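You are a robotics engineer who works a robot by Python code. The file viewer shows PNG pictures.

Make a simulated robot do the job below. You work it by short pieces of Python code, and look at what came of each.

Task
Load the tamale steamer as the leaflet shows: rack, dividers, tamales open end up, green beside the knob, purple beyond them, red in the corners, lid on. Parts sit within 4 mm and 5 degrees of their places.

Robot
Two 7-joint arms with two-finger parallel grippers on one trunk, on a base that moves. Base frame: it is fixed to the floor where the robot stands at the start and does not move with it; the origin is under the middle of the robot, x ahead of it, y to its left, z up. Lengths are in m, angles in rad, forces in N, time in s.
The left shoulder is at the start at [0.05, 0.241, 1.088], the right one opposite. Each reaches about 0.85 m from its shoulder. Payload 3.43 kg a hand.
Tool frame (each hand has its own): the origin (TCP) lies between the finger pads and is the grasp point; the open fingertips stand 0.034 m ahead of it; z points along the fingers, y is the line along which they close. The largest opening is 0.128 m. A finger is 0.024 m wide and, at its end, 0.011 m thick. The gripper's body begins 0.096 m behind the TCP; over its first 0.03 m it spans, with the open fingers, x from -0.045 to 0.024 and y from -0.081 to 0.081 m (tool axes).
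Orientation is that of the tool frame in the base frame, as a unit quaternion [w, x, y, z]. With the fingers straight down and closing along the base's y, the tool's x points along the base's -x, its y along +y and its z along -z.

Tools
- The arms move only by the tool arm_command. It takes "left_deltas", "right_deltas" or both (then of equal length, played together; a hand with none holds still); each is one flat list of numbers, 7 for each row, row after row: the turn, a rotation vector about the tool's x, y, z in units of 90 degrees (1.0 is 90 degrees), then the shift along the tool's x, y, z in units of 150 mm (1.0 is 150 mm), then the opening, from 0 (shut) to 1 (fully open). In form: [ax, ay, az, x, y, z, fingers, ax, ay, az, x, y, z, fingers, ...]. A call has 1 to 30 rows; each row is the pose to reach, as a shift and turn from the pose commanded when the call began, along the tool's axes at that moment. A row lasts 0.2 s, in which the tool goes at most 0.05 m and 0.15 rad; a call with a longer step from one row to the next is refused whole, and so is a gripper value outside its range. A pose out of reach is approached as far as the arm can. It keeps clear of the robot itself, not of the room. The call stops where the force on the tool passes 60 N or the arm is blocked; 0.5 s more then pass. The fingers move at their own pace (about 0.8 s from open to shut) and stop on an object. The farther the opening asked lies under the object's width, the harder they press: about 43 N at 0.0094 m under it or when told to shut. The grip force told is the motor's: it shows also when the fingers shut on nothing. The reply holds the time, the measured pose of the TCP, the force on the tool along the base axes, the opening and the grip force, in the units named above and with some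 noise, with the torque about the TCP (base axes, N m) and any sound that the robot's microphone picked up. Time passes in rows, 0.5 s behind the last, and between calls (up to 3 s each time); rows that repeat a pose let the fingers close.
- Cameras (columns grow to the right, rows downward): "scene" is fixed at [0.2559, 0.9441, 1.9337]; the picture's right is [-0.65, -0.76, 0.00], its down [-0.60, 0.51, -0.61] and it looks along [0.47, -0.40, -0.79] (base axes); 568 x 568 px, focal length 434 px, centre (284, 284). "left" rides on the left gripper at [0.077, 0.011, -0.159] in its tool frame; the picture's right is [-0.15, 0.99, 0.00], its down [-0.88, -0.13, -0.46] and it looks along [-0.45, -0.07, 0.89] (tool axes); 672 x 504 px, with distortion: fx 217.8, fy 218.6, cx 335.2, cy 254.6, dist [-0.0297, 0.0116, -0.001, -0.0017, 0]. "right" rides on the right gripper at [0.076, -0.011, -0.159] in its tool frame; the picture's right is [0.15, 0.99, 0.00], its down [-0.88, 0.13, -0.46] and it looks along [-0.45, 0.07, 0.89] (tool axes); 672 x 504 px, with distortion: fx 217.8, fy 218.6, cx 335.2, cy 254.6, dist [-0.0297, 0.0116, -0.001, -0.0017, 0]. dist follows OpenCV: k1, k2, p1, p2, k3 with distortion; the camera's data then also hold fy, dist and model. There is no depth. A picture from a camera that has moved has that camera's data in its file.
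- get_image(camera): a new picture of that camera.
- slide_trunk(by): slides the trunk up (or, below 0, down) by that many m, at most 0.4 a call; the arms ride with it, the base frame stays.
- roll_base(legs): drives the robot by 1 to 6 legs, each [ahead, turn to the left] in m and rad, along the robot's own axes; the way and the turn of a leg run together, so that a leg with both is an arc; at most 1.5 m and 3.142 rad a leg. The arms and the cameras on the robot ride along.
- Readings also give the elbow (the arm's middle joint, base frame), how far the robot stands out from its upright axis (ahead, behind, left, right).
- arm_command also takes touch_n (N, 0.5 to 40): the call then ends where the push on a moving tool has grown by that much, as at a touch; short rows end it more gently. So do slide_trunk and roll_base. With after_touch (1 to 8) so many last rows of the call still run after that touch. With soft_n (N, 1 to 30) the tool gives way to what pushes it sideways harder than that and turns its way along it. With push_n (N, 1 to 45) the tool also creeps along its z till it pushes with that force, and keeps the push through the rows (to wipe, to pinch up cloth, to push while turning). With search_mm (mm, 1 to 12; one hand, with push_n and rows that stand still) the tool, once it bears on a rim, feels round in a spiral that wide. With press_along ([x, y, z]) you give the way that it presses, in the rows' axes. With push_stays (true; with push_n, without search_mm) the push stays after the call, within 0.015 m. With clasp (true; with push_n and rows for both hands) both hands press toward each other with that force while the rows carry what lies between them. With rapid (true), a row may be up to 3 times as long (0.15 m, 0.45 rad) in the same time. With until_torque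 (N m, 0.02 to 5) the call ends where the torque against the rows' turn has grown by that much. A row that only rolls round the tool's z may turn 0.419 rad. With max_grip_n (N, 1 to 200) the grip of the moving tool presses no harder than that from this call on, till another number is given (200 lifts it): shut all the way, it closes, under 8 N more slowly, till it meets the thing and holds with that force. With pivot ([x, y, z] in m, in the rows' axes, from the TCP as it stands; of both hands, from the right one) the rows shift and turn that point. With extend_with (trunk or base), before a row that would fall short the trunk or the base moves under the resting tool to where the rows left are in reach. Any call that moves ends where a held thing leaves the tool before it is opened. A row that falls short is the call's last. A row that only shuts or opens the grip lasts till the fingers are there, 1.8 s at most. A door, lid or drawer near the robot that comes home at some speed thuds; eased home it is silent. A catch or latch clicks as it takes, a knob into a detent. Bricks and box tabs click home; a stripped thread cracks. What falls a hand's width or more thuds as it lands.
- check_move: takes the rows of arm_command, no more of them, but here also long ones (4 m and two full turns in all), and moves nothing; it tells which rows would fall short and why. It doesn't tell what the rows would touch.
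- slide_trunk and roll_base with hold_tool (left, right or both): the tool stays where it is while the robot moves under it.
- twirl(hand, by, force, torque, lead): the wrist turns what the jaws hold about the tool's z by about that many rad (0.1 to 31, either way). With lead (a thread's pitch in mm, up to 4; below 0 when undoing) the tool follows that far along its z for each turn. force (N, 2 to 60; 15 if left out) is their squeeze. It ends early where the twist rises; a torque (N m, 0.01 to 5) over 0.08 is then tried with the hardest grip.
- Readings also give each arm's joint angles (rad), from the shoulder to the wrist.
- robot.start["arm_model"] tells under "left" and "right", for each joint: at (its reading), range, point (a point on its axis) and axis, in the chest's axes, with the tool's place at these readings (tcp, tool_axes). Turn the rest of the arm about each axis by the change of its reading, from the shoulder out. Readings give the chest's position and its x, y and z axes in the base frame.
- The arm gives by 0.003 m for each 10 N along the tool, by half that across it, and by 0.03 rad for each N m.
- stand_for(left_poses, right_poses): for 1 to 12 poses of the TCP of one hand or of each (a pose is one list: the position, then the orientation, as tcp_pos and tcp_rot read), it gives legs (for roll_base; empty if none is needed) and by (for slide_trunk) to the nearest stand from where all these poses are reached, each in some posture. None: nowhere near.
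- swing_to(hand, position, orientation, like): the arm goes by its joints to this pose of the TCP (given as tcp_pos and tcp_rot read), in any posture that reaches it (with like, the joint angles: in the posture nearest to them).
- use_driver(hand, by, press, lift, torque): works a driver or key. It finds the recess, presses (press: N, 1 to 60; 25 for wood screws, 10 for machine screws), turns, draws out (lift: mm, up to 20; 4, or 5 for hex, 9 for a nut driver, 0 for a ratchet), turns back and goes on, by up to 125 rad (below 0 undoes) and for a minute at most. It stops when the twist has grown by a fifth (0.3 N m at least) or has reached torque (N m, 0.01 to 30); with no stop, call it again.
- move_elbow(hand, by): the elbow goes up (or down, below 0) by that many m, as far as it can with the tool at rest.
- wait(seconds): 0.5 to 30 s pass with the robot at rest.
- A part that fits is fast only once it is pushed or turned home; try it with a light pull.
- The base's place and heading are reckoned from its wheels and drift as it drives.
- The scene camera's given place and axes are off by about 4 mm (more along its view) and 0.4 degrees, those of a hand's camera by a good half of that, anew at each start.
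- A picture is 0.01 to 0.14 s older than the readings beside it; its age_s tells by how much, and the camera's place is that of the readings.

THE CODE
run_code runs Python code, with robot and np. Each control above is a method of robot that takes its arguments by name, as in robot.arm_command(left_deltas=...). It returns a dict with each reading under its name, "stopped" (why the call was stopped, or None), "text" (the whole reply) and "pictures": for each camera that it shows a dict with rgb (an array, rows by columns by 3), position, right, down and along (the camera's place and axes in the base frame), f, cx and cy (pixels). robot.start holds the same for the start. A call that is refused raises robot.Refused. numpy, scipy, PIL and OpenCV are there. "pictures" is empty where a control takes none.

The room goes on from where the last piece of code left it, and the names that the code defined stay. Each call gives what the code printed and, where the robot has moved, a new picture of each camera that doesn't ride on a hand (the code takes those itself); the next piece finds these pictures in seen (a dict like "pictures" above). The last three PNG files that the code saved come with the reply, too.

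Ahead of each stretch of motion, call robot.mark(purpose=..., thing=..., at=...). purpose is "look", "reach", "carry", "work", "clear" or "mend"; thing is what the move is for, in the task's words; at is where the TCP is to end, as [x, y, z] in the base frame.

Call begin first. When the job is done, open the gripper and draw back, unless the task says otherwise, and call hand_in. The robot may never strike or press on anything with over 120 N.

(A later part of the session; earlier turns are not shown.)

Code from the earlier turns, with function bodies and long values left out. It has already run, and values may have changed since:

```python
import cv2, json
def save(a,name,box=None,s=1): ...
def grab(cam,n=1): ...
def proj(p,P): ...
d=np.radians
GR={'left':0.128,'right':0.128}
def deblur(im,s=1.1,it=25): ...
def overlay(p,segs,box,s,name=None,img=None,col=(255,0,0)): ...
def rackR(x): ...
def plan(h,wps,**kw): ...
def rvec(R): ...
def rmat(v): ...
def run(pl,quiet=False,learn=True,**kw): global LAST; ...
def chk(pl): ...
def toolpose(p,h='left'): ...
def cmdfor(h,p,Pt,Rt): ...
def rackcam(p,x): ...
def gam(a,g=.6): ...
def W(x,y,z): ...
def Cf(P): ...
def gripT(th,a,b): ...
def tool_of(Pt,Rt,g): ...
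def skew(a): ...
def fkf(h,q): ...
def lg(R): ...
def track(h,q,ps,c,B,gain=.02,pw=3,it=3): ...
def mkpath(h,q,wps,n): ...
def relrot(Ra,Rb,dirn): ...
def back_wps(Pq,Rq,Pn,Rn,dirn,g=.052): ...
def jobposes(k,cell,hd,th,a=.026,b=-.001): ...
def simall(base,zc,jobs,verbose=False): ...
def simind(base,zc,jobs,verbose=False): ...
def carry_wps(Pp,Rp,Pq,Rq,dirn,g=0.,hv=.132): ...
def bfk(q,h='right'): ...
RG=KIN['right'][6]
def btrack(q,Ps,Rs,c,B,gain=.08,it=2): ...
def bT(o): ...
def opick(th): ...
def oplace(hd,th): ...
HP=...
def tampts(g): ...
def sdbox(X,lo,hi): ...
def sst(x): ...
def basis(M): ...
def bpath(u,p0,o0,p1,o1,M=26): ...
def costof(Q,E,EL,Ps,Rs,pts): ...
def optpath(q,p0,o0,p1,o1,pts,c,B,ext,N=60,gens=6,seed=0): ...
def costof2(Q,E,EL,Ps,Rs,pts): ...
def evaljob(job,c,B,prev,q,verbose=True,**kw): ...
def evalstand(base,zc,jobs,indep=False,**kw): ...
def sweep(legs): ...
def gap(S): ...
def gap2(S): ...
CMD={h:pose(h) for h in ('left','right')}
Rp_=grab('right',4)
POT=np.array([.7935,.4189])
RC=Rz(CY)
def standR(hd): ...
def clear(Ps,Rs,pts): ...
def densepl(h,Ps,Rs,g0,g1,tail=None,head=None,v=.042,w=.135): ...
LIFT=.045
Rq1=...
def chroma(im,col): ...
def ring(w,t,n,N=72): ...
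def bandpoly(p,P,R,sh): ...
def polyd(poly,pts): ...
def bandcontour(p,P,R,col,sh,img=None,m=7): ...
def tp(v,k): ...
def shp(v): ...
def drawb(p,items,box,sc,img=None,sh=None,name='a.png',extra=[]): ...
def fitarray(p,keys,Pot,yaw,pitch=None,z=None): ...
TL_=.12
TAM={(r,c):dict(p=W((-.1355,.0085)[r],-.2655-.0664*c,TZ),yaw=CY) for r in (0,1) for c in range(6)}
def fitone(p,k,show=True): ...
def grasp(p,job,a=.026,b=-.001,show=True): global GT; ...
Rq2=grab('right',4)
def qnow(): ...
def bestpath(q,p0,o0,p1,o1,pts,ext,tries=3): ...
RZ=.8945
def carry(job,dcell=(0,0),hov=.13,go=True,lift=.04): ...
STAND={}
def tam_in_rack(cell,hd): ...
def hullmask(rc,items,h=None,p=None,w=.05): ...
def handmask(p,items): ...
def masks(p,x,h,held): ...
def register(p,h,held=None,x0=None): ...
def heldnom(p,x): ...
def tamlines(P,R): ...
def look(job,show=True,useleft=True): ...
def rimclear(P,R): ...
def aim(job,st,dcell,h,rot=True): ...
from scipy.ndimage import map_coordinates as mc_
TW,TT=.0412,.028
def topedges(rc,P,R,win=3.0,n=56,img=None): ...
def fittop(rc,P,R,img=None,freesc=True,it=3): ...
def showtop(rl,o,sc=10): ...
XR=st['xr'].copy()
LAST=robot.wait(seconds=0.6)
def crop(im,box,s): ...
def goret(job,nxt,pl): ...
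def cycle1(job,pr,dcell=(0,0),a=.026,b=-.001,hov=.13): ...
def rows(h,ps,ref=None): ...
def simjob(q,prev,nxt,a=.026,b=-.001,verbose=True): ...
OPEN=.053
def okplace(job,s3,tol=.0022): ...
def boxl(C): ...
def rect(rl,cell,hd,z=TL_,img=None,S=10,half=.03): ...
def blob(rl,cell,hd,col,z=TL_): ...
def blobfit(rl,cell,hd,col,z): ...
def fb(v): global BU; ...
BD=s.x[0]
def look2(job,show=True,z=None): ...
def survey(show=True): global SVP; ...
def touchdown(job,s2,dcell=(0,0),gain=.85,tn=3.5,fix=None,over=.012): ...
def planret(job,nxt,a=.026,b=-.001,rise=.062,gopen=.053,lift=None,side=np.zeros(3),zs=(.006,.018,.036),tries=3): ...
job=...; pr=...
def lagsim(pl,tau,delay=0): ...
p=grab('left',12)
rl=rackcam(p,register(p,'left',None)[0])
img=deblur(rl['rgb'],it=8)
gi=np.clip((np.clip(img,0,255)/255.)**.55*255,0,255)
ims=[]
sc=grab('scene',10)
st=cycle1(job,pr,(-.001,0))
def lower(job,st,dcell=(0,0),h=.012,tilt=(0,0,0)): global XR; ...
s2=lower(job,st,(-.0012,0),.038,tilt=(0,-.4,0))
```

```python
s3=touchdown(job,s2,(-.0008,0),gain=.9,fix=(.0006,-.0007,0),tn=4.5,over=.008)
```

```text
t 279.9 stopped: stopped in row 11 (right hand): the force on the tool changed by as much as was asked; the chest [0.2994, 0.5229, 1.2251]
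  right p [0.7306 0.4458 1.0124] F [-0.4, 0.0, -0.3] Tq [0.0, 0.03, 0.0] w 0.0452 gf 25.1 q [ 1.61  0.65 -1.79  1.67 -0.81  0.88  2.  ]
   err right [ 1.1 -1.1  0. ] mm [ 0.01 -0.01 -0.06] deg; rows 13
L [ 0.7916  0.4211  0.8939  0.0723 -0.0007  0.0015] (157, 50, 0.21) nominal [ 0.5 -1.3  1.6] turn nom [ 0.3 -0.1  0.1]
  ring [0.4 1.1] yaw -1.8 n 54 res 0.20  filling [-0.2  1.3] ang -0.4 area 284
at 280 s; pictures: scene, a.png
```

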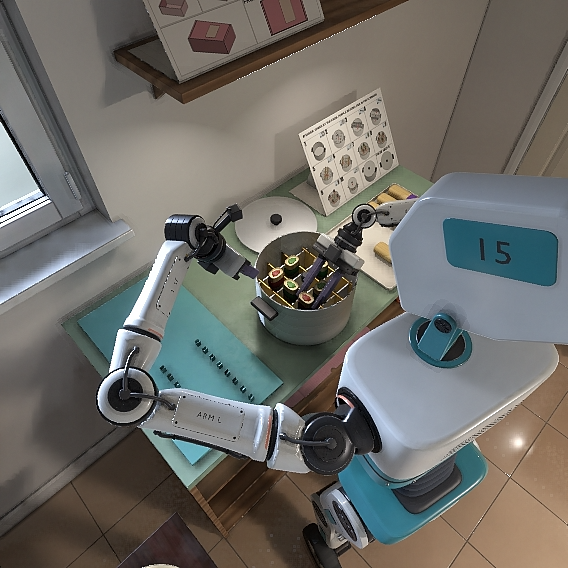

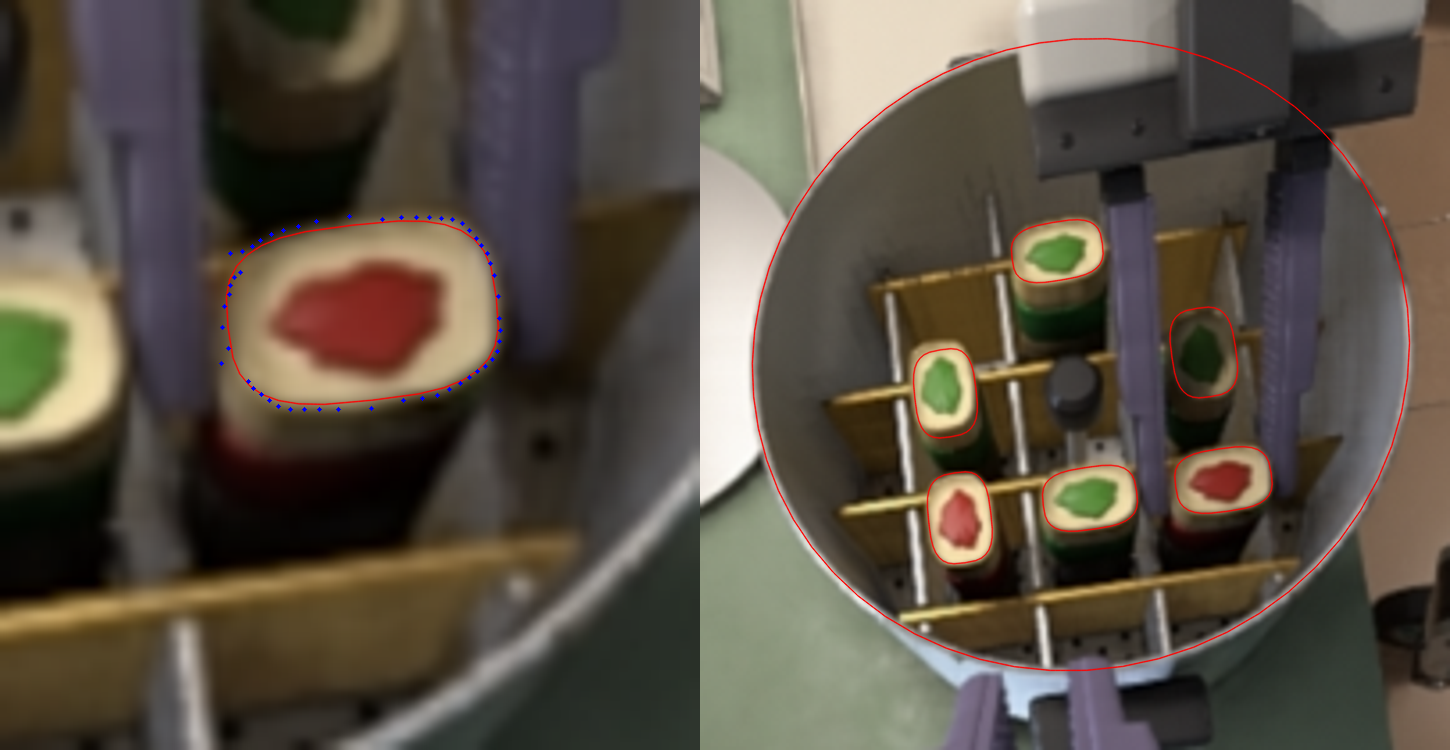

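```python
P,R=CMD['right'];g=.049;STAND[job[1]]=job[2]
Pm,Rm=tool_of(XR[:3]+rackR(XR)@np.array([.0585,-.004,TL_]),standR('L'),gripT(d(30),.026,0))
pr=grab('right',5);Pm,Rm=cmdfor('right',pr,Pm,Rm)
head=[(P+[0,0,z],R,g) for z in (.004,.012,.024,.038)]
g0=GR['right'];GR['right']=g
pl=plan('right',[(P+[0,0,.062],R,g,.012),(Pm+[0,0,.058],Rm,g,.015),(Pm+[0,0,.03],Rm,g)],start=head[-1][:2],v=.03);GR['right']=g0
pl=head+pl[:-1]+[(Pm+[0,0,z],Rm,g) for z in (.026,.014,.005,0)]
tipz=[((HP[:12]@x[1].T+x[0])[:,2].min()-RZ) for x in pl];print(np.round([np.r_[(x[0]-np.r_[POT,RZ])@RC,t] for x,t in zip(pl,tipz)],3))
if chk({'right':pl}):
    robot.mark(purpose='clear',thing='red tamale',at=[float(x) for x in pl[3][0]])
    run({'right':[(P,R,g)]},learn=False,quiet=True);print(LAST['right_grip_width'],LAST['right_force']);survey(False)
    robot.mark(purpose='mend',thing='green tamale',at=[float(x) for x in Pm])
    run({'right':pl},learn=False);sv=survey()
```

```text
[[-0.062  0.033  0.122  0.09 ]
 [-0.062  0.033  0.13   0.098]
 [-0.062  0.033  0.142  0.11 ]
 [-0.062  0.033  0.156  0.124]
 [-0.062  0.033  0.17   0.138]
 [-0.043  0.024  0.18   0.147]
 [-0.02   0.013  0.18   0.147]
 [ 0.003  0.002  0.18   0.146]
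 [ 0.027 -0.009  0.18   0.145]
 [ 0.05  -0.019  0.178  0.142]
 [ 0.054 -0.021  0.16   0.125]
 [ 0.054 -0.021  0.148  0.113]
 [ 0.054 -0.021  0.136  0.101]
 [ 0.054 -0.021  0.127  0.092]
 [ 0.054 -0.021  0.122  0.087]]
0.0489 [-0.1, -0.5, -0.5]
L [ 0.7916  0.4211  0.8939  0.0724 -0.0007  0.0015] (155, 49, 0.21)
green (0, -0.058) ring [-0.5  0.4] yaw 0.5  filling [-0.5  0.5] ang 0.4 area 295
green (-0.058, 0) ring [-1.5  2. ] yaw -14.8  filling [0.8 0.7] ang 5.4 area 291
green (0.058, 0) ring [ 1.3 -3.9] yaw 0.8  filling [ 1.2 -3.8] ang 0.4 area 325
green (0, 0.058) ring [ 0.6 -0.4] yaw -3.9  filling [-0.2 -0.8] ang 0.8 area 300
red (0.058, 0.058) ring [-0.4  0.8] yaw -0.5  filling [-0.2  1. ] ang -0.3 area 335
red (-0.058, 0.058) ring [-0.1  0.9] yaw -2.1  filling [-0.7  1.1] ang 0.3 area 286
t 284.1 stopped:  chest [0.2996, 0.5228, 1.2251]
  right p [0.8502 0.4007 1.0169] F [0.3, 0.1, 0.2] Tq [-0.01, 0.01, 0.01] w 0.0489 gf 0.1 q [ 1.69  0.31 -1.82  1.03 -0.87  1.24  1.91]
   err right [ 1.  -0.9 -0. ] mm [-0.02 -0.25 -0.17] deg; rows 15
L [ 0.7919  0.4212  0.894   0.0744 -0.0011  0.0005] (149, 59, 0.2)
green (0, -0.058) ring [-2.9  1.4] yaw 9.8  filling [-0.8  0.3] ang 1.9 area 290
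green (-0.058, 0) ring [0.3 0.8] yaw -0.9  filling [0.3 0.8] ang 1.1 area 287
green (0.058, 0) ring [ 1.2 -3.9] yaw 0.1  filling [ 1. -4.] ang 0.8 area 311
green (0, 0.058) ring [ 0.7 -0.6] yaw -2.0  filling [-0.1 -0.8] ang 1.0 area 300
red (0.058, 0.058) ring [-0.4  0.7] yaw -0.9  filling [-0.3  0.8] ang -0.0 area 330
red (-0.058, 0.058) ring [0.1 0.9] yaw -2.0  filling [-0.7  1.2] ang 0.6 area 291
at 284 s; pictures: scene, l.png
```

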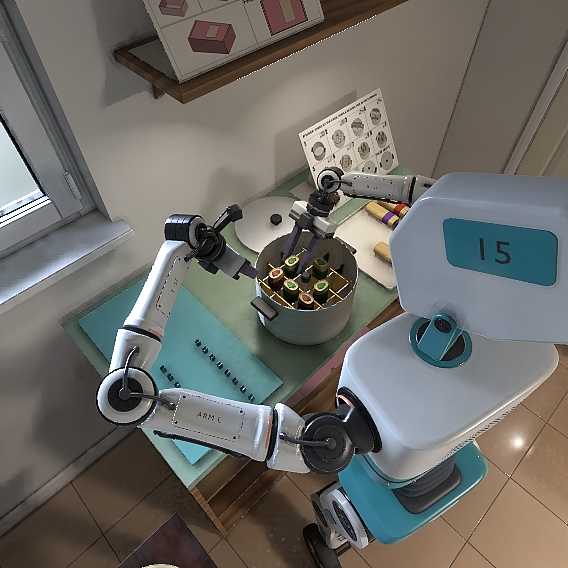

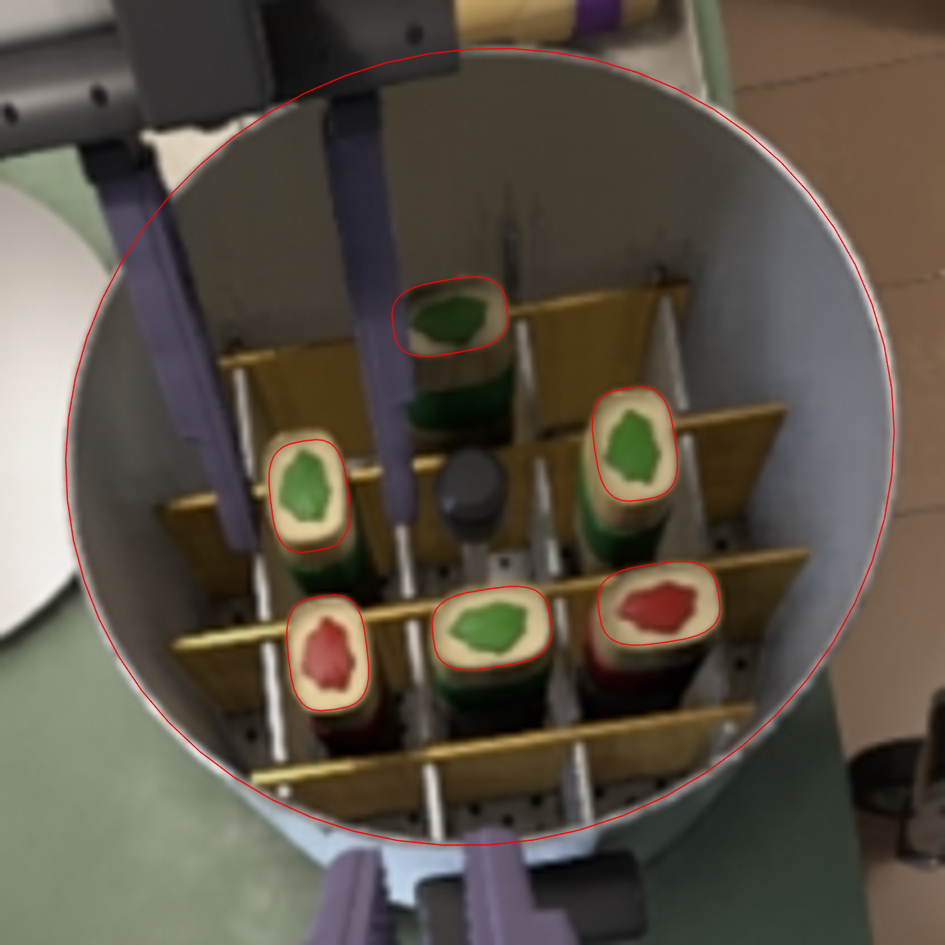

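```python
P,R=CMD['right'];run({'right':[(P,R,0.)]},learn=False,max_grip_n=7)
def cellpos(cell,hd,col,z=TL_,n=5):
    p=grab('left',n);xl,il=register(p,'left',None);rl=rackcam(p,xl);Pw,Rw=tam_in_rack(cell,hd);o=fittop(rl,Pw+[0,0,z-TL_],Rw);b_=blobfit(rl,cell,hd,col,z-BD)
    print(col,cell,'ring',np.round((o[0]-Pw)[:2]*1000,1),'yaw %.1f'%np.degrees(rvec(o[1]@Rw.T)[2]),' filling',np.round(b_[0]*1000,1),'ang %.1f area %.0f'%b_[1:]);return b_[0],rl
e,_=cellpos((.058,0),'F','green')
assert .027<LAST['right_grip_width']<.036 and np.linalg.norm(e)<.007
dxy=RC@np.r_[-e,0]
run({'right':[(P+dxy*t,R,0.) for t in (.25,.6,.9,1)]},learn=False)
e,rl=cellpos((.058,0),'F','green');save(overlay(rl,[tamlines(*tam_in_rack((.058,0),'F'))[0]],(270,100,360,200),8),'a.png')
```

```text
t 286.5 stopped:  chest [0.2994, 0.5228, 1.2251]
  right p [0.8502 0.4004 1.0171] F [-0.1, -0.6, 1.2] Tq [0.05, 0.03, 0.02] w 0.0318 gf 9.0 q [ 1.69  0.31 -1.82  1.03 -0.87  1.24  1.91]
   err right [ 1.  -1.2  0.2] mm [-0.02 -0.25 -0.17] deg; rows 1
green (0.058, 0) ring [-2.2 -3.9] yaw 0.6  filling [-2.2 -4.2] ang -1.9 area 332
t 287.6 stopped:  chest [0.2994, 0.5228, 1.2252]
  right p [0.8516 0.4047 1.0171] F [-0.5, -0.1, 0.7] Tq [0.01, 0.01, -0.04] w 0.0318 gf 9.4 q [ 1.69  0.3  -1.82  1.02 -0.87  1.24  1.91]
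   err right [ 0.5 -1.3  0.2] mm [-0.02 -0.25 -0.17] deg; rows 4
green (0.058, 0) ring [-0.3 -0.3] yaw 1.2  filling [-0.4 -0.4] ang -1.6 area 308
at 288 s; pictures: scene, a.png
```

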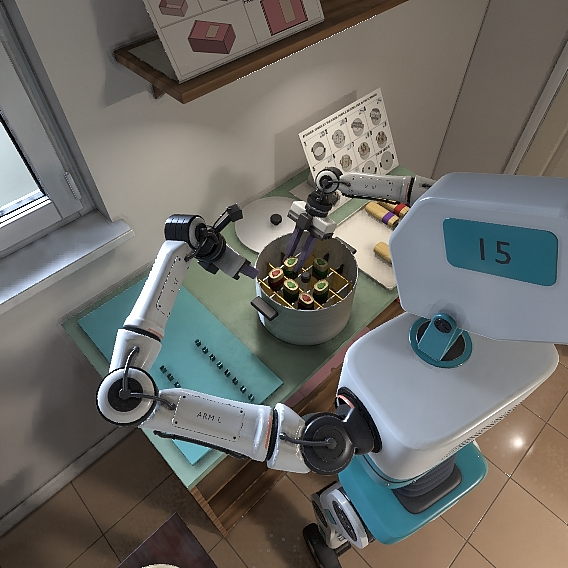

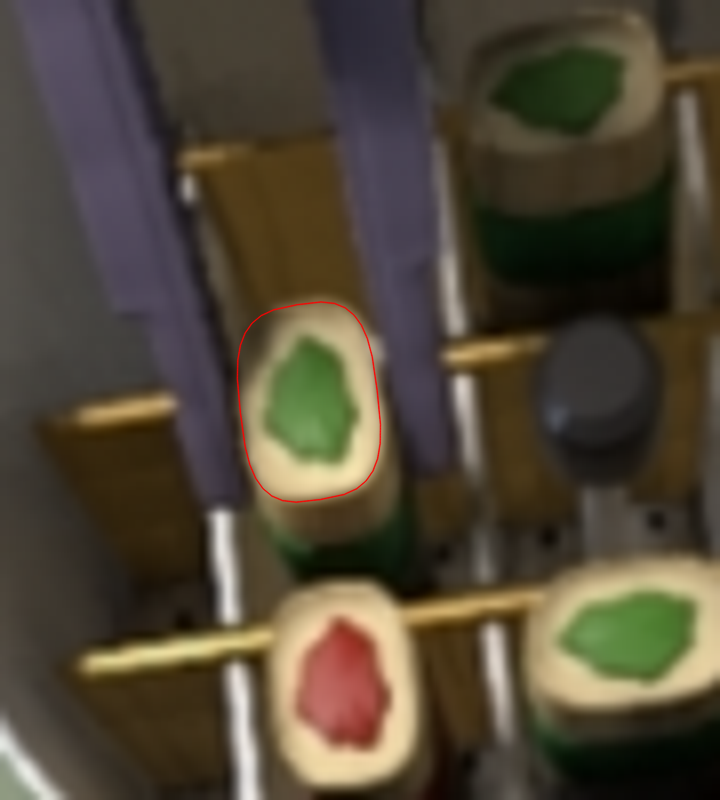

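```python
P,R=CMD['right'];run({'right':[(P,R,OPEN)]},learn=False,quiet=True);e,rl=cellpos((.058,0),'F','green')
job=((1,0),(.058,0),'L',30);q0=qnow()
for nx in [((0,3),(-.058,-.058),'B',18),((0,3),(-.058,-.058),'B',20),((0,3),(-.058,-.058),'F',19),((0,3),(.058,-.058),'L',19),((0,3),(.058,-.058),'R',22),((1,4),(.058,-.058),'R',28),((1,4),(.058,-.058),'R',30),((0,4),(-.111,0),'B',19),((1,3),(-.111,0),'B',19),((0,4),(0,-.111),'R',20),((1,3),(0,-.111),'R',20)]:
    _,r1,r2=simjob(q0,job,nx);Q=r2[2];m=np.minimum(Q-RG[:,0],RG[:,1]-Q);i,j=np.unravel_index(m.argmin(),m.shape);print('      worst at',i,'joint',j+1,'hover q',np.round(Q[-5],2),'pick q',np.round(r1[2][-1],2))
```

```text
green (0.058, 0) ring [ 3.5 -0.5] yaw 0.3  filling [ 3.9 -0.7] ang -1.1 area 311
((0, 3), (-0.058, -0.058), 'B', 18) ret 0.99 m 0.36 | carry 1.86 m 0.05 cl 0.015 | body at pick 0.094 [ 1.7  0.3 -1.8  1.2 -1.2  1.7  0.7]
      worst at 25 joint 6 hover q [ 1.91  0.21 -1.66  1.09 -1.07  1.96  0.69] pick q [ 1.03  1.52 -1.93  1.56 -1.91 -0.6   0.2 ]
((0, 3), (-0.058, -0.058), 'B', 20) ret 0.98 m 0.52 | carry 1.99 m 0.00 cl 0.015 | body at pick 0.093 [ 1.7  0.2 -1.7  1.2 -1.2  1.8  0.7]
      worst at 22 joint 6 hover q [ 1.87  0.19 -1.59  1.03 -1.11  2.01  0.69] pick q [ 1.    1.54 -1.87  1.58 -1.95 -0.54  0.23]
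((0, 3), (-0.058, -0.058), 'F', 19) ret 1.01 m 0.33 | carry 1.20 m 0.30 cl 0.015 | body at pick 0.094 [ 1.6  0.6 -1.6  2.  -1.8  1.5 -1.9]
      worst at 22 joint 6 hover q [ 1.81  0.57 -1.36  1.92 -1.56  1.68 -2.03] pick q [ 0.77  1.53 -1.65  1.57 -1.95 -0.56  0.22]
((0, 3), (0.058, -0.058), 'L', 19) ret 1.01 m 0.33 | carry 1.20 m 0.25 cl 0.015 | body at pick 0.094 [ 1.5  0.3 -1.4  1.   1.7 -1.5 -1.1]
      worst at 25 joint 6 hover q [ 1.74  0.23 -1.33  0.84  1.82 -1.76 -1.12] pick q [ 0.77  1.53 -1.65  1.57 -1.95 -0.56  0.22]
((0, 3), (0.058, -0.058), 'R', 22) ret 0.98 m 0.49 | carry 1.59 m 0.17 cl 0.015 | body at pick 0.093 [ 1.8 -0.1 -2.   0.8 -1.4  1.6 -0.9]
      worst at 25 joint 6 hover q [ 1.97 -0.18 -1.9   0.66 -1.36  1.84 -1.07] pick q [ 0.98  1.56 -1.82  1.6  -1.98 -0.48  0.26]
((1, 4), (0.058, -0.058), 'R', 28) ret 0.95 m 0.55 | carry 1.80 m 0.08 cl 0.015 | body at pick 0.010 [ 1.7 -0.2 -1.9  0.8 -1.6  1.8 -0.9]
      worst at 25 joint 6 hover q [ 1.9  -0.24 -1.78  0.61 -1.58  1.93 -1.08] pick q [ 0.71  1.08 -0.94  0.96 -0.66  0.44 -1.31]
((1, 4), (0.058, -0.058), 'R', 30) ret 0.94 m 0.56 | carry 1.83 m 0.07 cl 0.015 | body at pick 0.015 [ 1.7 -0.2 -1.9  0.8 -1.7  1.8 -0.9]
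      worst at 25 joint 6 hover q [ 1.9  -0.27 -1.8   0.59 -1.6   1.94 -1.09] pick q [ 0.77  1.1  -1.01  0.97 -0.71  0.44 -1.23]
((0, 4), (-0.111, 0), 'B', 19) ret 1.15 m 0.43 | carry 2.70 m 0.15 cl 0.009 | body at pick 0.094 [ 1.7  0.2 -1.7  1.5  2.  -1.7 -2.2]
      worst at 25 joint 6 hover q [ 1.98  0.21 -1.68  1.33  2.22 -1.85 -2.22] pick q [ 0.99  1.47 -1.86  1.28  0.94  0.67 -2.57]
((1, 3), (-0.111, 0), 'B', 19) ret 0.90 m 0.64 | carry 2.23 m 0.21 cl 0.009 | body at pick -0.011 [ 1.9  0.2 -1.9  1.5 -1.   1.6  0.9]
      worst at 25 joint 6 hover q [ 2.05  0.19 -1.79  1.33 -0.83  1.79  0.87] pick q [ 1.01  1.19 -1.66  1.25 -2.07 -0.35  0.41]
((0, 4), (0, -0.111), 'R', 20) ret 1.15 m 0.46 | carry 3.01 m 0.22 cl 0.006 | body at pick 0.093 [ 1.9  0.2 -2.   1.3 -1.4  1.6 -0.7]
      worst at 25 joint 6 hover q [ 2.06  0.17 -1.87  1.22 -1.31  1.79 -0.88] pick q [ 1.    1.47 -1.85  1.29  0.91  0.64 -2.55]
((1, 3), (0, -0.111), 'R', 20) ret 0.90 m 0.65 | carry 2.08 m 0.26 cl 0.008 | body at pick -0.009 [ 1.9  0.2 -2.   1.3 -1.4  1.5 -0.7]
      worst at 25 joint 6 hover q [ 2.1   0.16 -1.94  1.22 -1.26  1.75 -0.89] pick q [ 1.09  1.19 -1.76  1.25 -2.03 -0.35  0.4 ]
at 288 s; pictures: scene
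```

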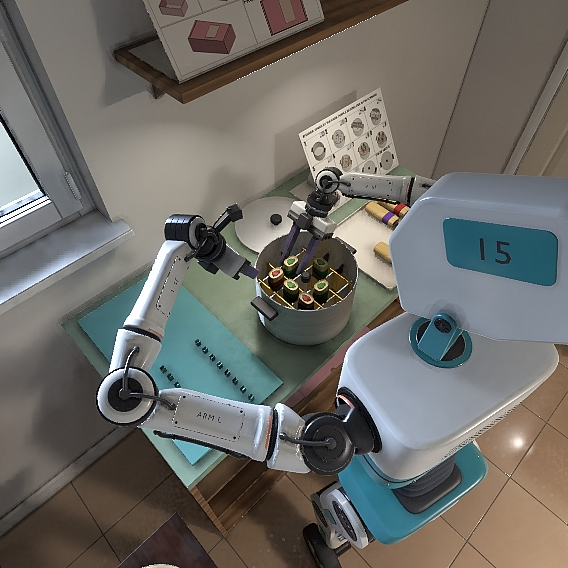

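```python
for i in range(2): e,rl=cellpos((.058,0),'F','green')
print(LAST['time_s'],LAST['right_grip_width']);sv=survey()
pr=grab('right',6);save(deblur(pr['rgb'],it=10),'r.png',(230,130,440,310),4.5)
P0,R0=heldnom(pr,XR);Pt,Rt=toolpose(pr,'right');print('tool in rack',np.round(rackR(XR).T@(Pt+Rt[:,2]*.034-XR[:3]),4),np.round(rackR(XR).T@Rt,3))
```

```text
green (0.058, 0) ring [ 3.5 -0.5] yaw 0.3  filling [ 3.8 -0.6] ang -0.8 area 311
green (0.058, 0) ring [ 3.5 -0.5] yaw 0.3  filling [ 3.8 -0.7] ang -0.7 area 310
288.4 0.053
L [ 0.7919  0.4212  0.8938  0.0739 -0.0009  0.0008] (148, 62, 0.21)
green (0, -0.058) ring [-3.4  1.1] yaw 11.3  filling [-0.4  0.3] ang 2.1 area 300
green (-0.058, 0) ring [0.4 0.7] yaw -1.0  filling [0.3 0.7] ang 0.4 area 288
green (0.058, 0) ring [ 3.5 -0.5] yaw 0.4  filling [ 3.8 -0.7] ang -0.9 area 311
green (0, 0.058) ring [ 0.7 -0.5] yaw -3.8  filling [-0.1 -0.9] ang 0.9 area 299
red (0.058, 0.058) ring [-0.4  0.7] yaw -0.8  filling [-0.2  0.8] ang -0.4 area 335
red (-0.058, 0.058) ring [0.  0.9] yaw -2.1  filling [-0.7  1.2] ang 0.5 area 289
tool in rack [0.0577 0.0009 0.0942] [[ 0.006 -1.     0.002]
 [-0.867 -0.004  0.498]
 [-0.498 -0.005 -0.867]]
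at 288 s; pictures: l.png, r.png
```

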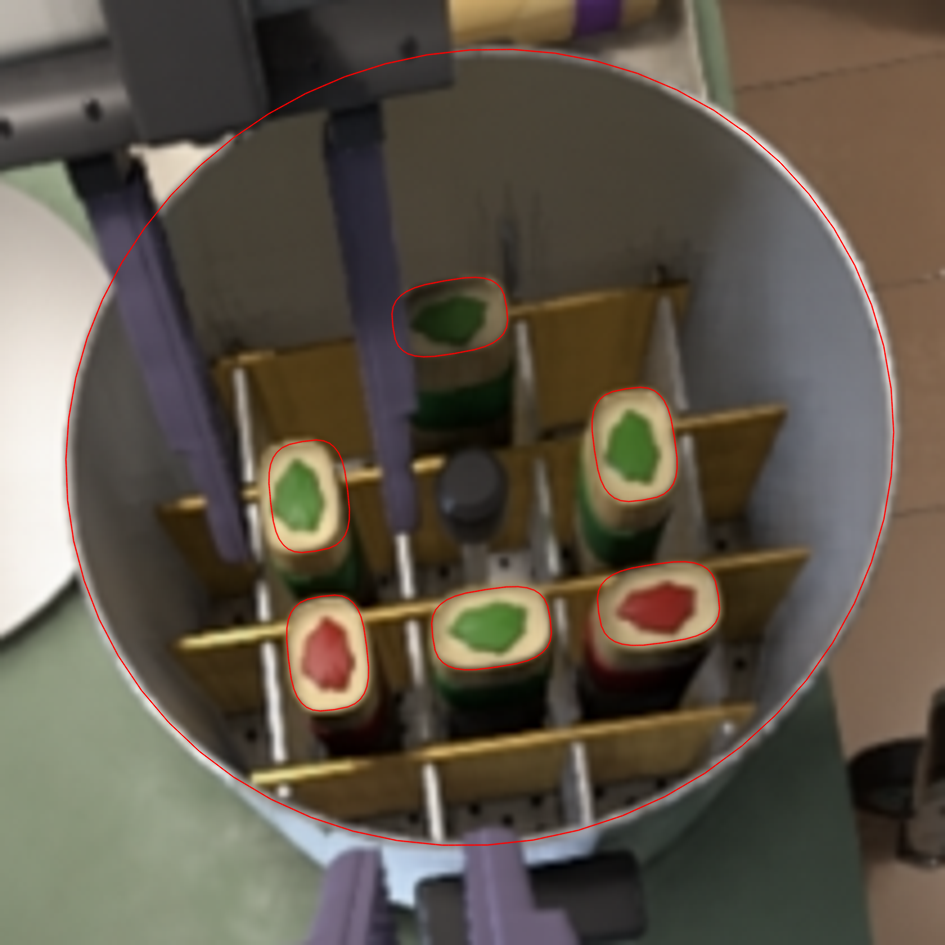

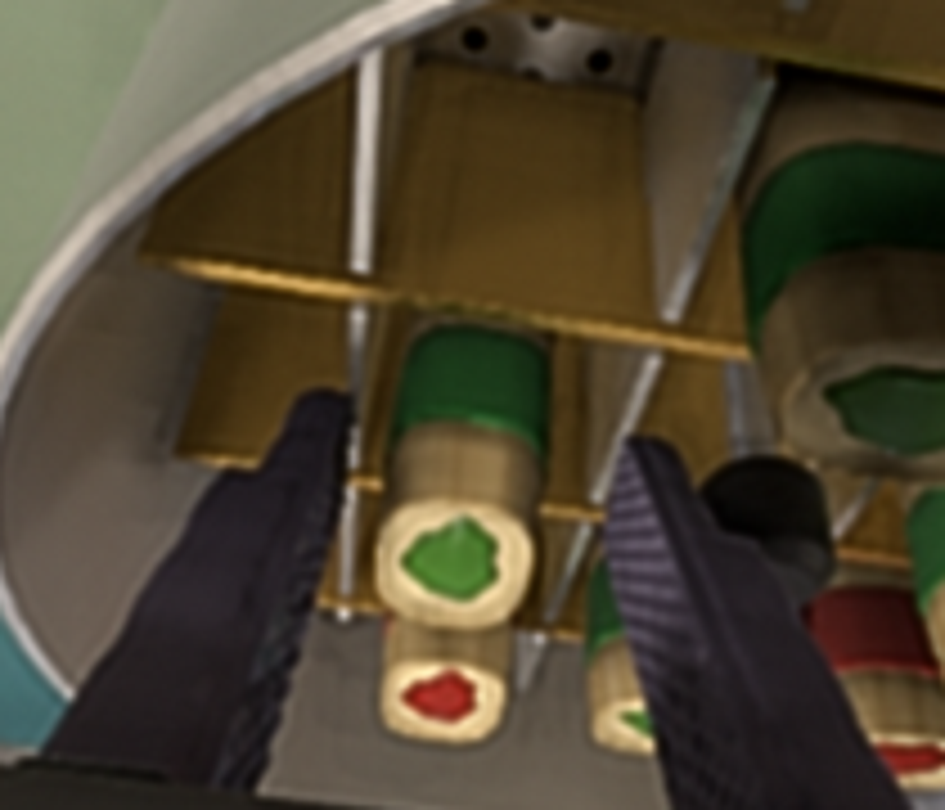

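```python
P,R=CMD['right'];P=P+RC@np.array([.003,0,0])
run({'right':[(P-RC@[.001,0,0],R,OPEN),(P,R,OPEN),(P,R,OPEN),(P,R,0.)]},learn=False,max_grip_n=20)
e,rl=cellpos((.058,0),'F','green')
if abs(e[0]-.0037)<.0013:
    dxy=RC@np.r_[-.0036,.0005,0]
    run({'right':[(P+[0,0,.002],R,0.),(P+dxy*.5+[0,0,.003],R,0.),(P+dxy+[0,0,.003],R,0.),(P+dxy+[0,0,.0012],R,0.),(P+dxy+[0,0,-.0003],R,0.)]},learn=False)
    e,rl=cellpos((.058,0),'F','green')
save(overlay(rl,[tamlines(*tam_in_rack((.058,0),'F'))[0]],(270,100,360,200),8),'a.png')
```

```text
t 290.8 stopped:  chest [0.2994, 0.5228, 1.2251]
  right p [0.8545 0.4045 1.0163] F [0.1, -0.5, 1.4] Tq [-0.01, -0.02, -0.01] w 0.0315 gf 17.0 q [ 1.68  0.29 -1.82  1.   -0.87  1.25  1.9 ]
   err right [ 0.4 -1.7 -0.6] mm [-0.02 -0.25 -0.17] deg; rows 4
green (0.058, 0) ring [ 3.3 -0.5] yaw 1.1  filling [ 3.2 -0.6] ang -0.2 area 315
t 292.1 stopped:  chest [0.2995, 0.5228, 1.2251]
  right p [0.8497 0.4051 1.017 ] F [-0.7, -0.1, -2.2] Tq [-0.02, 0.01, 0.0] w 0.0314 gf 17.5 q [ 1.68  0.3  -1.82  1.02 -0.87  1.24  1.91]
   err right [-0.7 -1.3  0.4] mm [-0.02 -0.25 -0.17] deg; rows 5
green (0.058, 0) ring [-0.4  0. ] yaw -2.1  filling [-0.2 -0.4] ang -2.1 area 311
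at 292 s; pictures: scene, a.png
```

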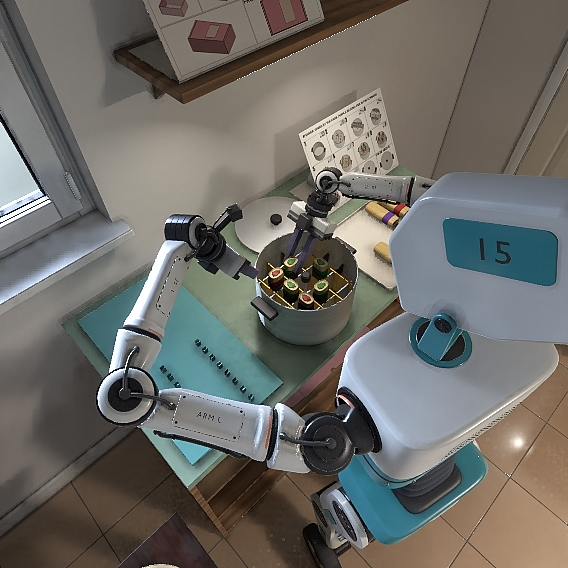

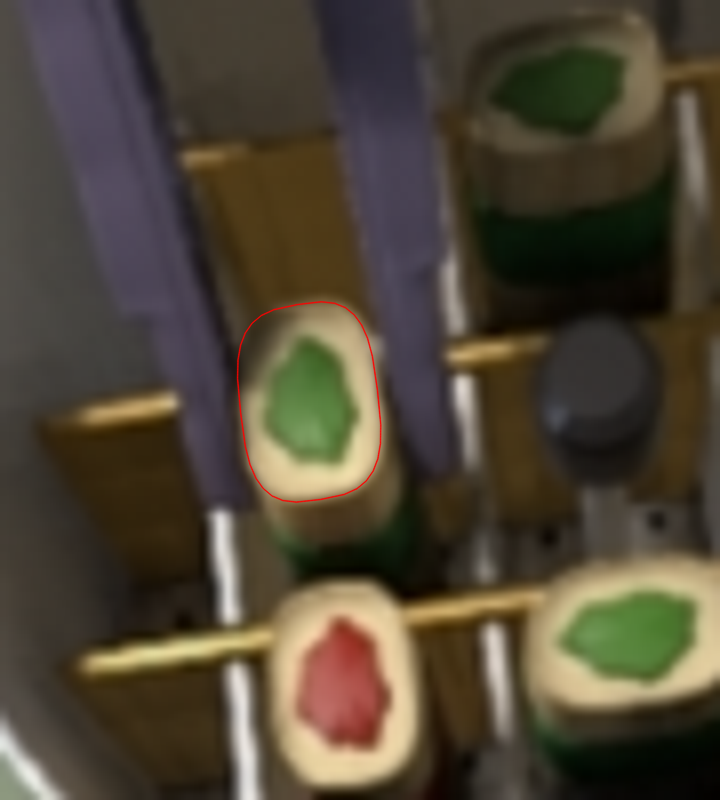

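```python
P,R=CMD['right'];run({'right':[(P,R,OPEN)]},learn=False);e,rl=cellpos((.058,0),'F','green');e,rl=cellpos((.058,0),'F','green')
ims=[]
for c_,h_ in [((.058,0),'F'),((-.058,0),'F')]:
    im=np.uint8(np.clip(rect(rl,c_,h_,img=deblur(rl['rgb'],it=6),S=8),0,255));n=im.shape[0]
    cv2.polylines(im,[np.int32((ring(TW,TT,3.1,64)*8000+n/2)*16)],True,(255,0,0),1,cv2.LINE_AA,4);ims.append(im)
save(np.hstack(ims),'a.png')
```

```text
t 292.9 stopped:  chest [0.2994, 0.5228, 1.2252]
  right p [0.8502 0.4045 1.0185] F [-0.4, -1.0, 0.0] Tq [0.03, 0.02, -0.01] w 0.0525 gf 0.0 q [ 1.69  0.3  -1.82  1.02 -0.87  1.24  1.91]
   err right [-0.2 -1.9  1.9] mm [-0.02 -0.25 -0.17] deg; rows 1
green (0.058, 0) ring [-0.7  0. ] yaw -0.1  filling [-0.8 -0.1] ang -0.2 area 307
green (0.058, 0) ring [-0.7  0. ] yaw -0.1  filling [-0.9 -0.1] ang -0.1 area 307
at 293 s; pictures: scene, a.png
```

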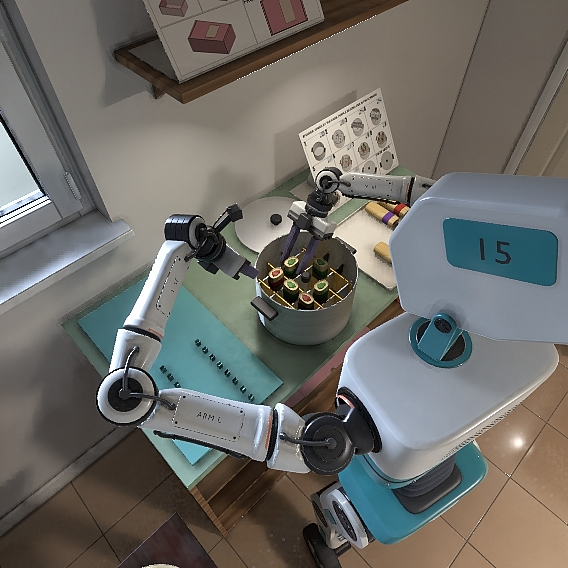

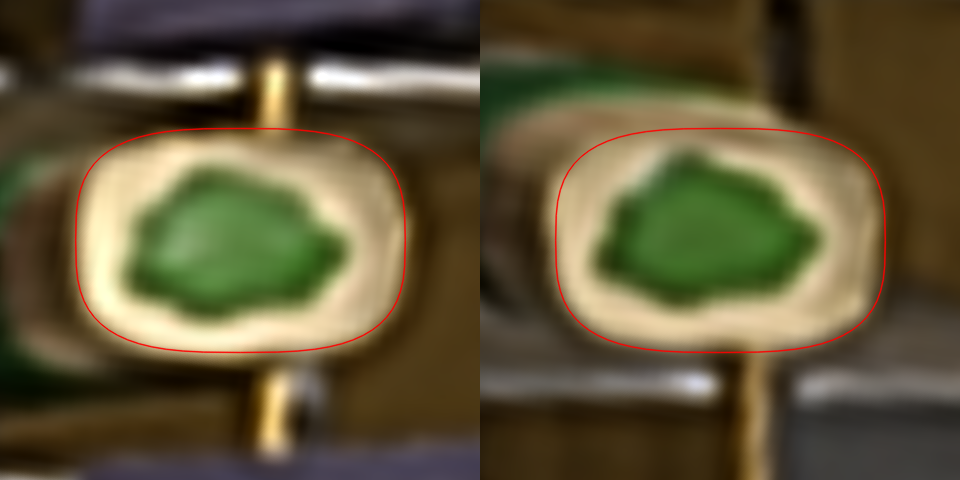

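```python
for n_ in ['Rn','Rp_','Rq1','Rq2','Rq3']: print(n_,np.round(globals()[n_]['position'],3),np.round(globals()[n_]['along'],2))
def trayl(z,x0=-.014,x1=.275,y0=.042,y1=-.374):
    return [TAM[(0,0)]['p']*[1,1,0]+np.array([[x0,y0,z],[x1,y0,z],[x1,y1,z],[x0,y1,z],[x0,y0,z]])[[0,1,2,3,4]]@RC.T]
def dl(L,n=20): return [np.concatenate([np.linspace(a,b,n) for a,b in zip(l[:-1],l[1:])]) for l in L]
ims=[overlay(globals()[n_],dl(trayl(.882)),(100,20,572,330),1.6) for n_ in ['Rn','Rp_','Rq1','Rq3']]
save(np.vstack([np.hstack(ims[:2]),np.hstack(ims[2:])]),'a.png')
```

```text
Rn [ 0.928 -0.111  1.165] [ 0.51 -0.04 -0.86]
Rp_ [ 0.82  -0.021  1.192] [ 0.5  -0.09 -0.86]
Rq1 [ 0.627 -0.18   1.111] [ 0.4  -0.04 -0.92]
Rq2 [ 0.631 -0.178  1.064] [ 0.39 -0.04 -0.92]
Rq3 [0.823 0.182 1.214] [-0.14  0.91 -0.39]
code21:11: RuntimeWarning: invalid value encountered in cast
  u=(proj(p,pts)-box[:2]+.5)*s;cv2.polylines(im,[np.int32(u*16)],False,col,1,cv2.LINE_AA,4)
at 293 s; pictures: a.png
```

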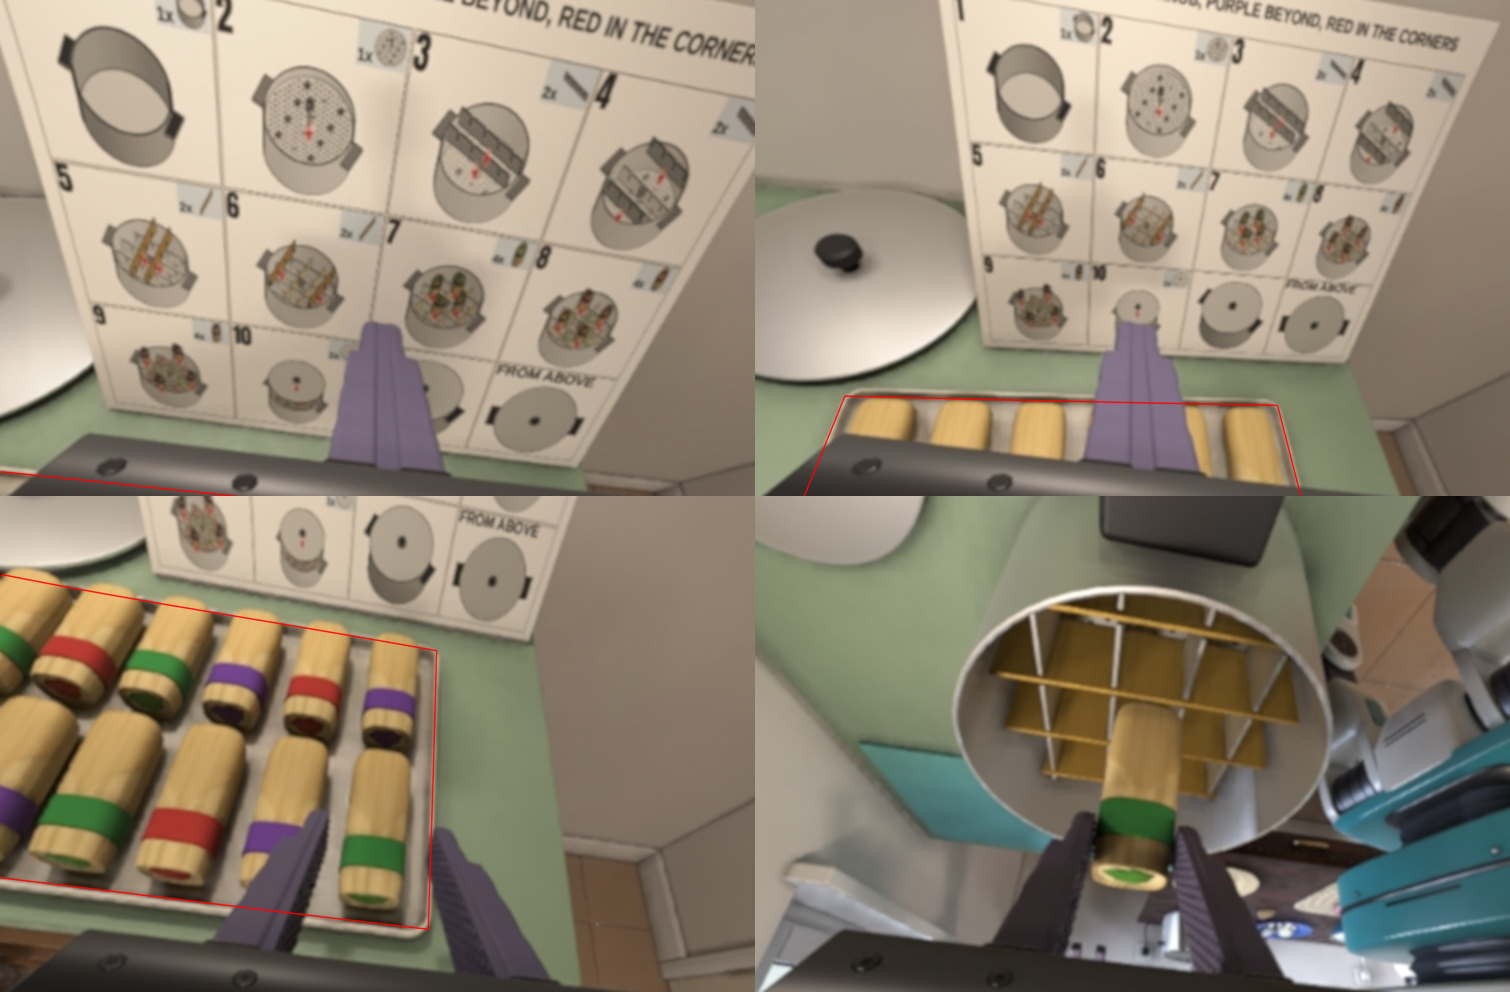

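```python
O=TAM[(0,0)]['p']*[1,1,0]
def rimx(p,ys,xr,z):
    g=p['rgb'].astype(float);g=g[...,0]+g[...,2];o=[]
    for y in ys:
        xs=np.arange(xr[0],xr[1],.0003);uv=proj(p,O+np.c_[xs,np.full(len(xs),y),np.full(len(xs),z)]@RC.T);v=mc_(g,[uv[:,1],uv[:,0]],order=1);o.append(xs[np.argmax(v)])
    return np.round(np.array(o)*1000,1)
gaps=[-.033-.0664*i for i in range(5)]
for z in (.872,.877,.882):
    print(z,'back',rimx(Rp_,gaps[:3],(.268,.30),z),rimx(Rq1,gaps[2:],(.268,.30),z),rimx(Rq2,gaps[2:],(.268,.30),z))
    print('   front',rimx(Rq1,gaps[2:4],(-.03,-.008),z),rimx(Rq2,gaps[3:4],(-.03,-.008),z))
save(np.hstack([overlay(Rq1,[],(280,70,400,300),4.5),overlay(Rq2,[],(280,70,400,300),4.5)]),'a.png')
```

```text
0.872 back [268.  285.4 268. ] [293.8 293.5 292.9] [271.6 268.  296.5]
   front [-14.7 -15. ] [-13.8]
0.877 back [268. 283. 268.] [285.4 285.4 285.1] [287.8 286.9 286.6]
   front [-16.2 -16.5] [-15.]
0.882 back [281.8 280.3 268. ] [279.4 279.4 277.3] [277.6 278.5 277. ]
   front [-17.1 -17.1] [-16.8]
at 293 s; pictures: a.png
```

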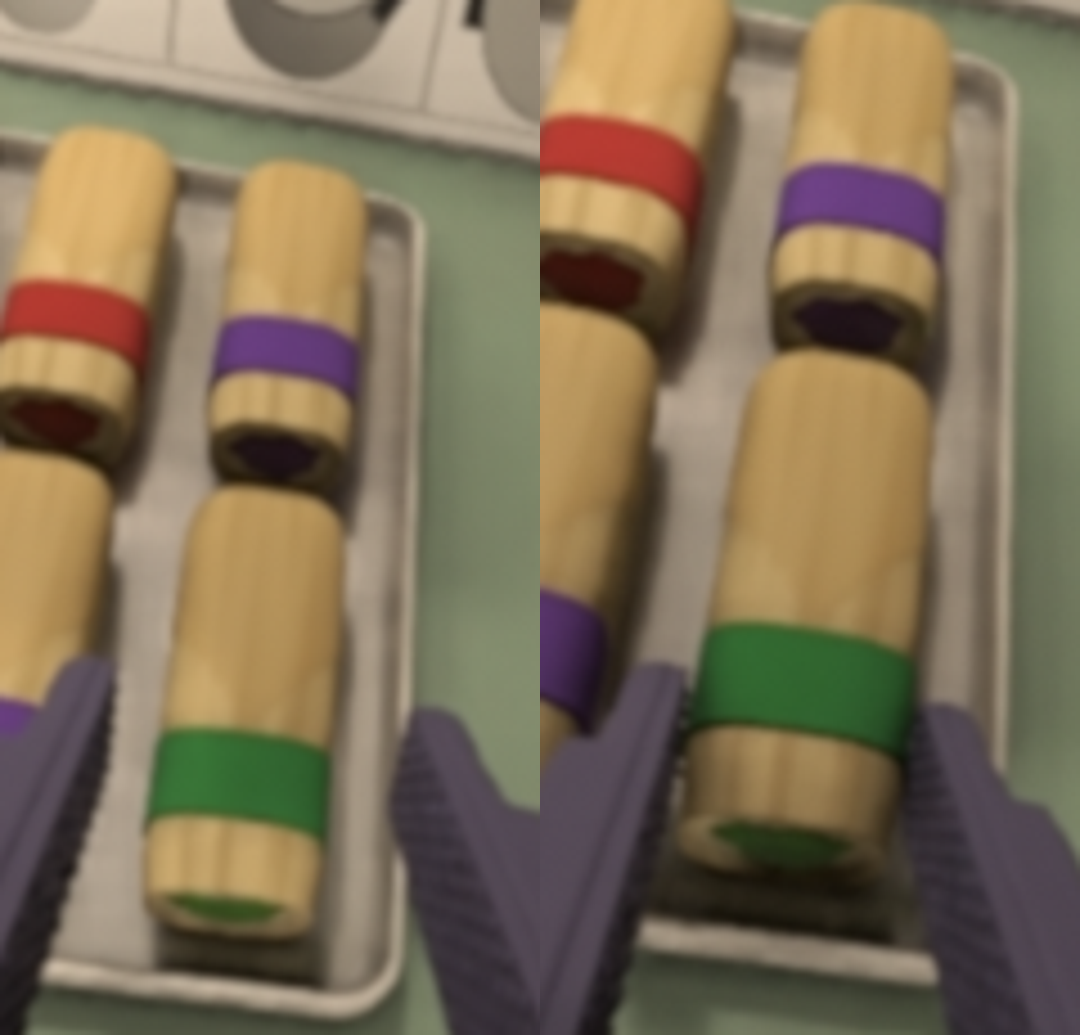

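```python
def fullcheck(job,nxt,a,b,hov=.13):
    _,r1,r2=simjob(qnow(),job,nxt,a,b);P,R=CMD['right'];Pp,Rp,Pq,Rq=jobposes(*nxt,a=a,b=b)
    i1=np.linspace(0,25,10).round().astype(int);i2=np.linspace(0,25,16).round().astype(int)
    wp=[(r1[6][i],r1[7][i],OPEN) for i in i1]+[(Pp,Rp,OPEN)]+[(r2[6][i],r2[7][i],OPEN) for i in i2]+[(Pq+[0,0,.06],Rq,OPEN),(Pq,Rq,OPEN)]
    r=robot.check_move(right_deltas=rows('right',wp,CMD['right']));print('   ',r['text'][:400])
fullcheck(job,((0,3),(-.058,-.058),'B',18),.03,0)
fullcheck(job,((1,4),(.058,-.058),'R',28),.028,.004)
```

```text
((0, 3), (-0.058, -0.058), 'B', 18) ret 0.99 m 0.51 | carry 1.90 m 0.04 cl 0.015 | body at pick 0.090 [ 1.7  0.3 -1.7  1.2 -1.2  1.7  0.7]
    every row is in reach
((1, 4), (0.058, -0.058), 'R', 28) ret 0.95 m 0.54 | carry 1.80 m 0.08 cl 0.015 | body at pick 0.015 [ 1.7 -0.2 -1.9  0.8 -1.6  1.8 -0.9]
    every row is in reach
at 293 s; pictures: scene
```

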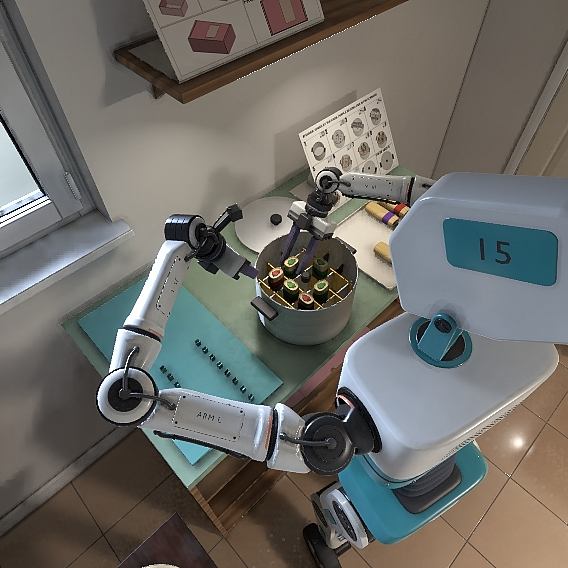

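```python
nxt=((0,3),(-.058,-.058),'B',18)
pl=planret(job,nxt,a=.03,b=0,gopen=OPEN,zs=(.008,.022,.04))
if pl:
    robot.mark(purpose='reach',thing='red tamale',at=[float(x) for x in pl[-1][0]-[0,0,LIFT]])
    run({'right':pl[1:]});job=nxt;sv=survey();pr=grab('right',6);fitone(pr,job[0])
```

```text
path cost 0.98 margin 0.60 clear 0.024 dense 0.024 rows 20 [ 1.1  1.6 -1.9  1.7 -2.  -0.5  0.3]
t 297.9 stopped:  chest [0.2994, 0.5228, 1.2249]
  right p [ 0.6917 -0.0552  0.9396] F [-0.5, 0.0, 0.1] Tq [0.03, 0.02, 0.01] w 0.0525 gf 0.0 q [ 1.35  1.63 -2.1   1.67 -2.05 -0.45  0.32]
   err right [ 0.6 -0.3  0.1] mm [ 0.01  0.17 -0.06] deg; rows 23
L [ 0.7916  0.4211  0.8934  0.0726 -0.0002  0.002 ] (211, 77, 0.21)
green (0, -0.058) ring [-0.5 -0. ] yaw 0.7  filling [-0.6  0.2] ang 0.3 area 300
green (-0.058, 0) ring [0.2 0.6] yaw -0.5  filling [0.3 0.5] ang 1.3 area 290
green (0.058, 0) ring [-0.5 -0.1] yaw 0.2  filling [-0.7 -0.1] ang -1.0 area 335
green (0, 0.058) ring [ 0.9 -0.4] yaw -5.5  filling [-0.1 -0.9] ang 0.4 area 303
red (0.058, 0.058) ring [-0.3  0.8] yaw -0.2  filling [-0.2  0.8] ang -0.5 area 335
red (-0.058, 0.058) ring [-0.1  0.8] yaw -2.1  filling [-0.9  1.2] ang -0.5 area 287
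tamale (0, 3) off [-4.1 -1.1  0. ] yaw -0.0008 res 0.16 112
at 298 s; pictures: scene, l.png, r.png
```

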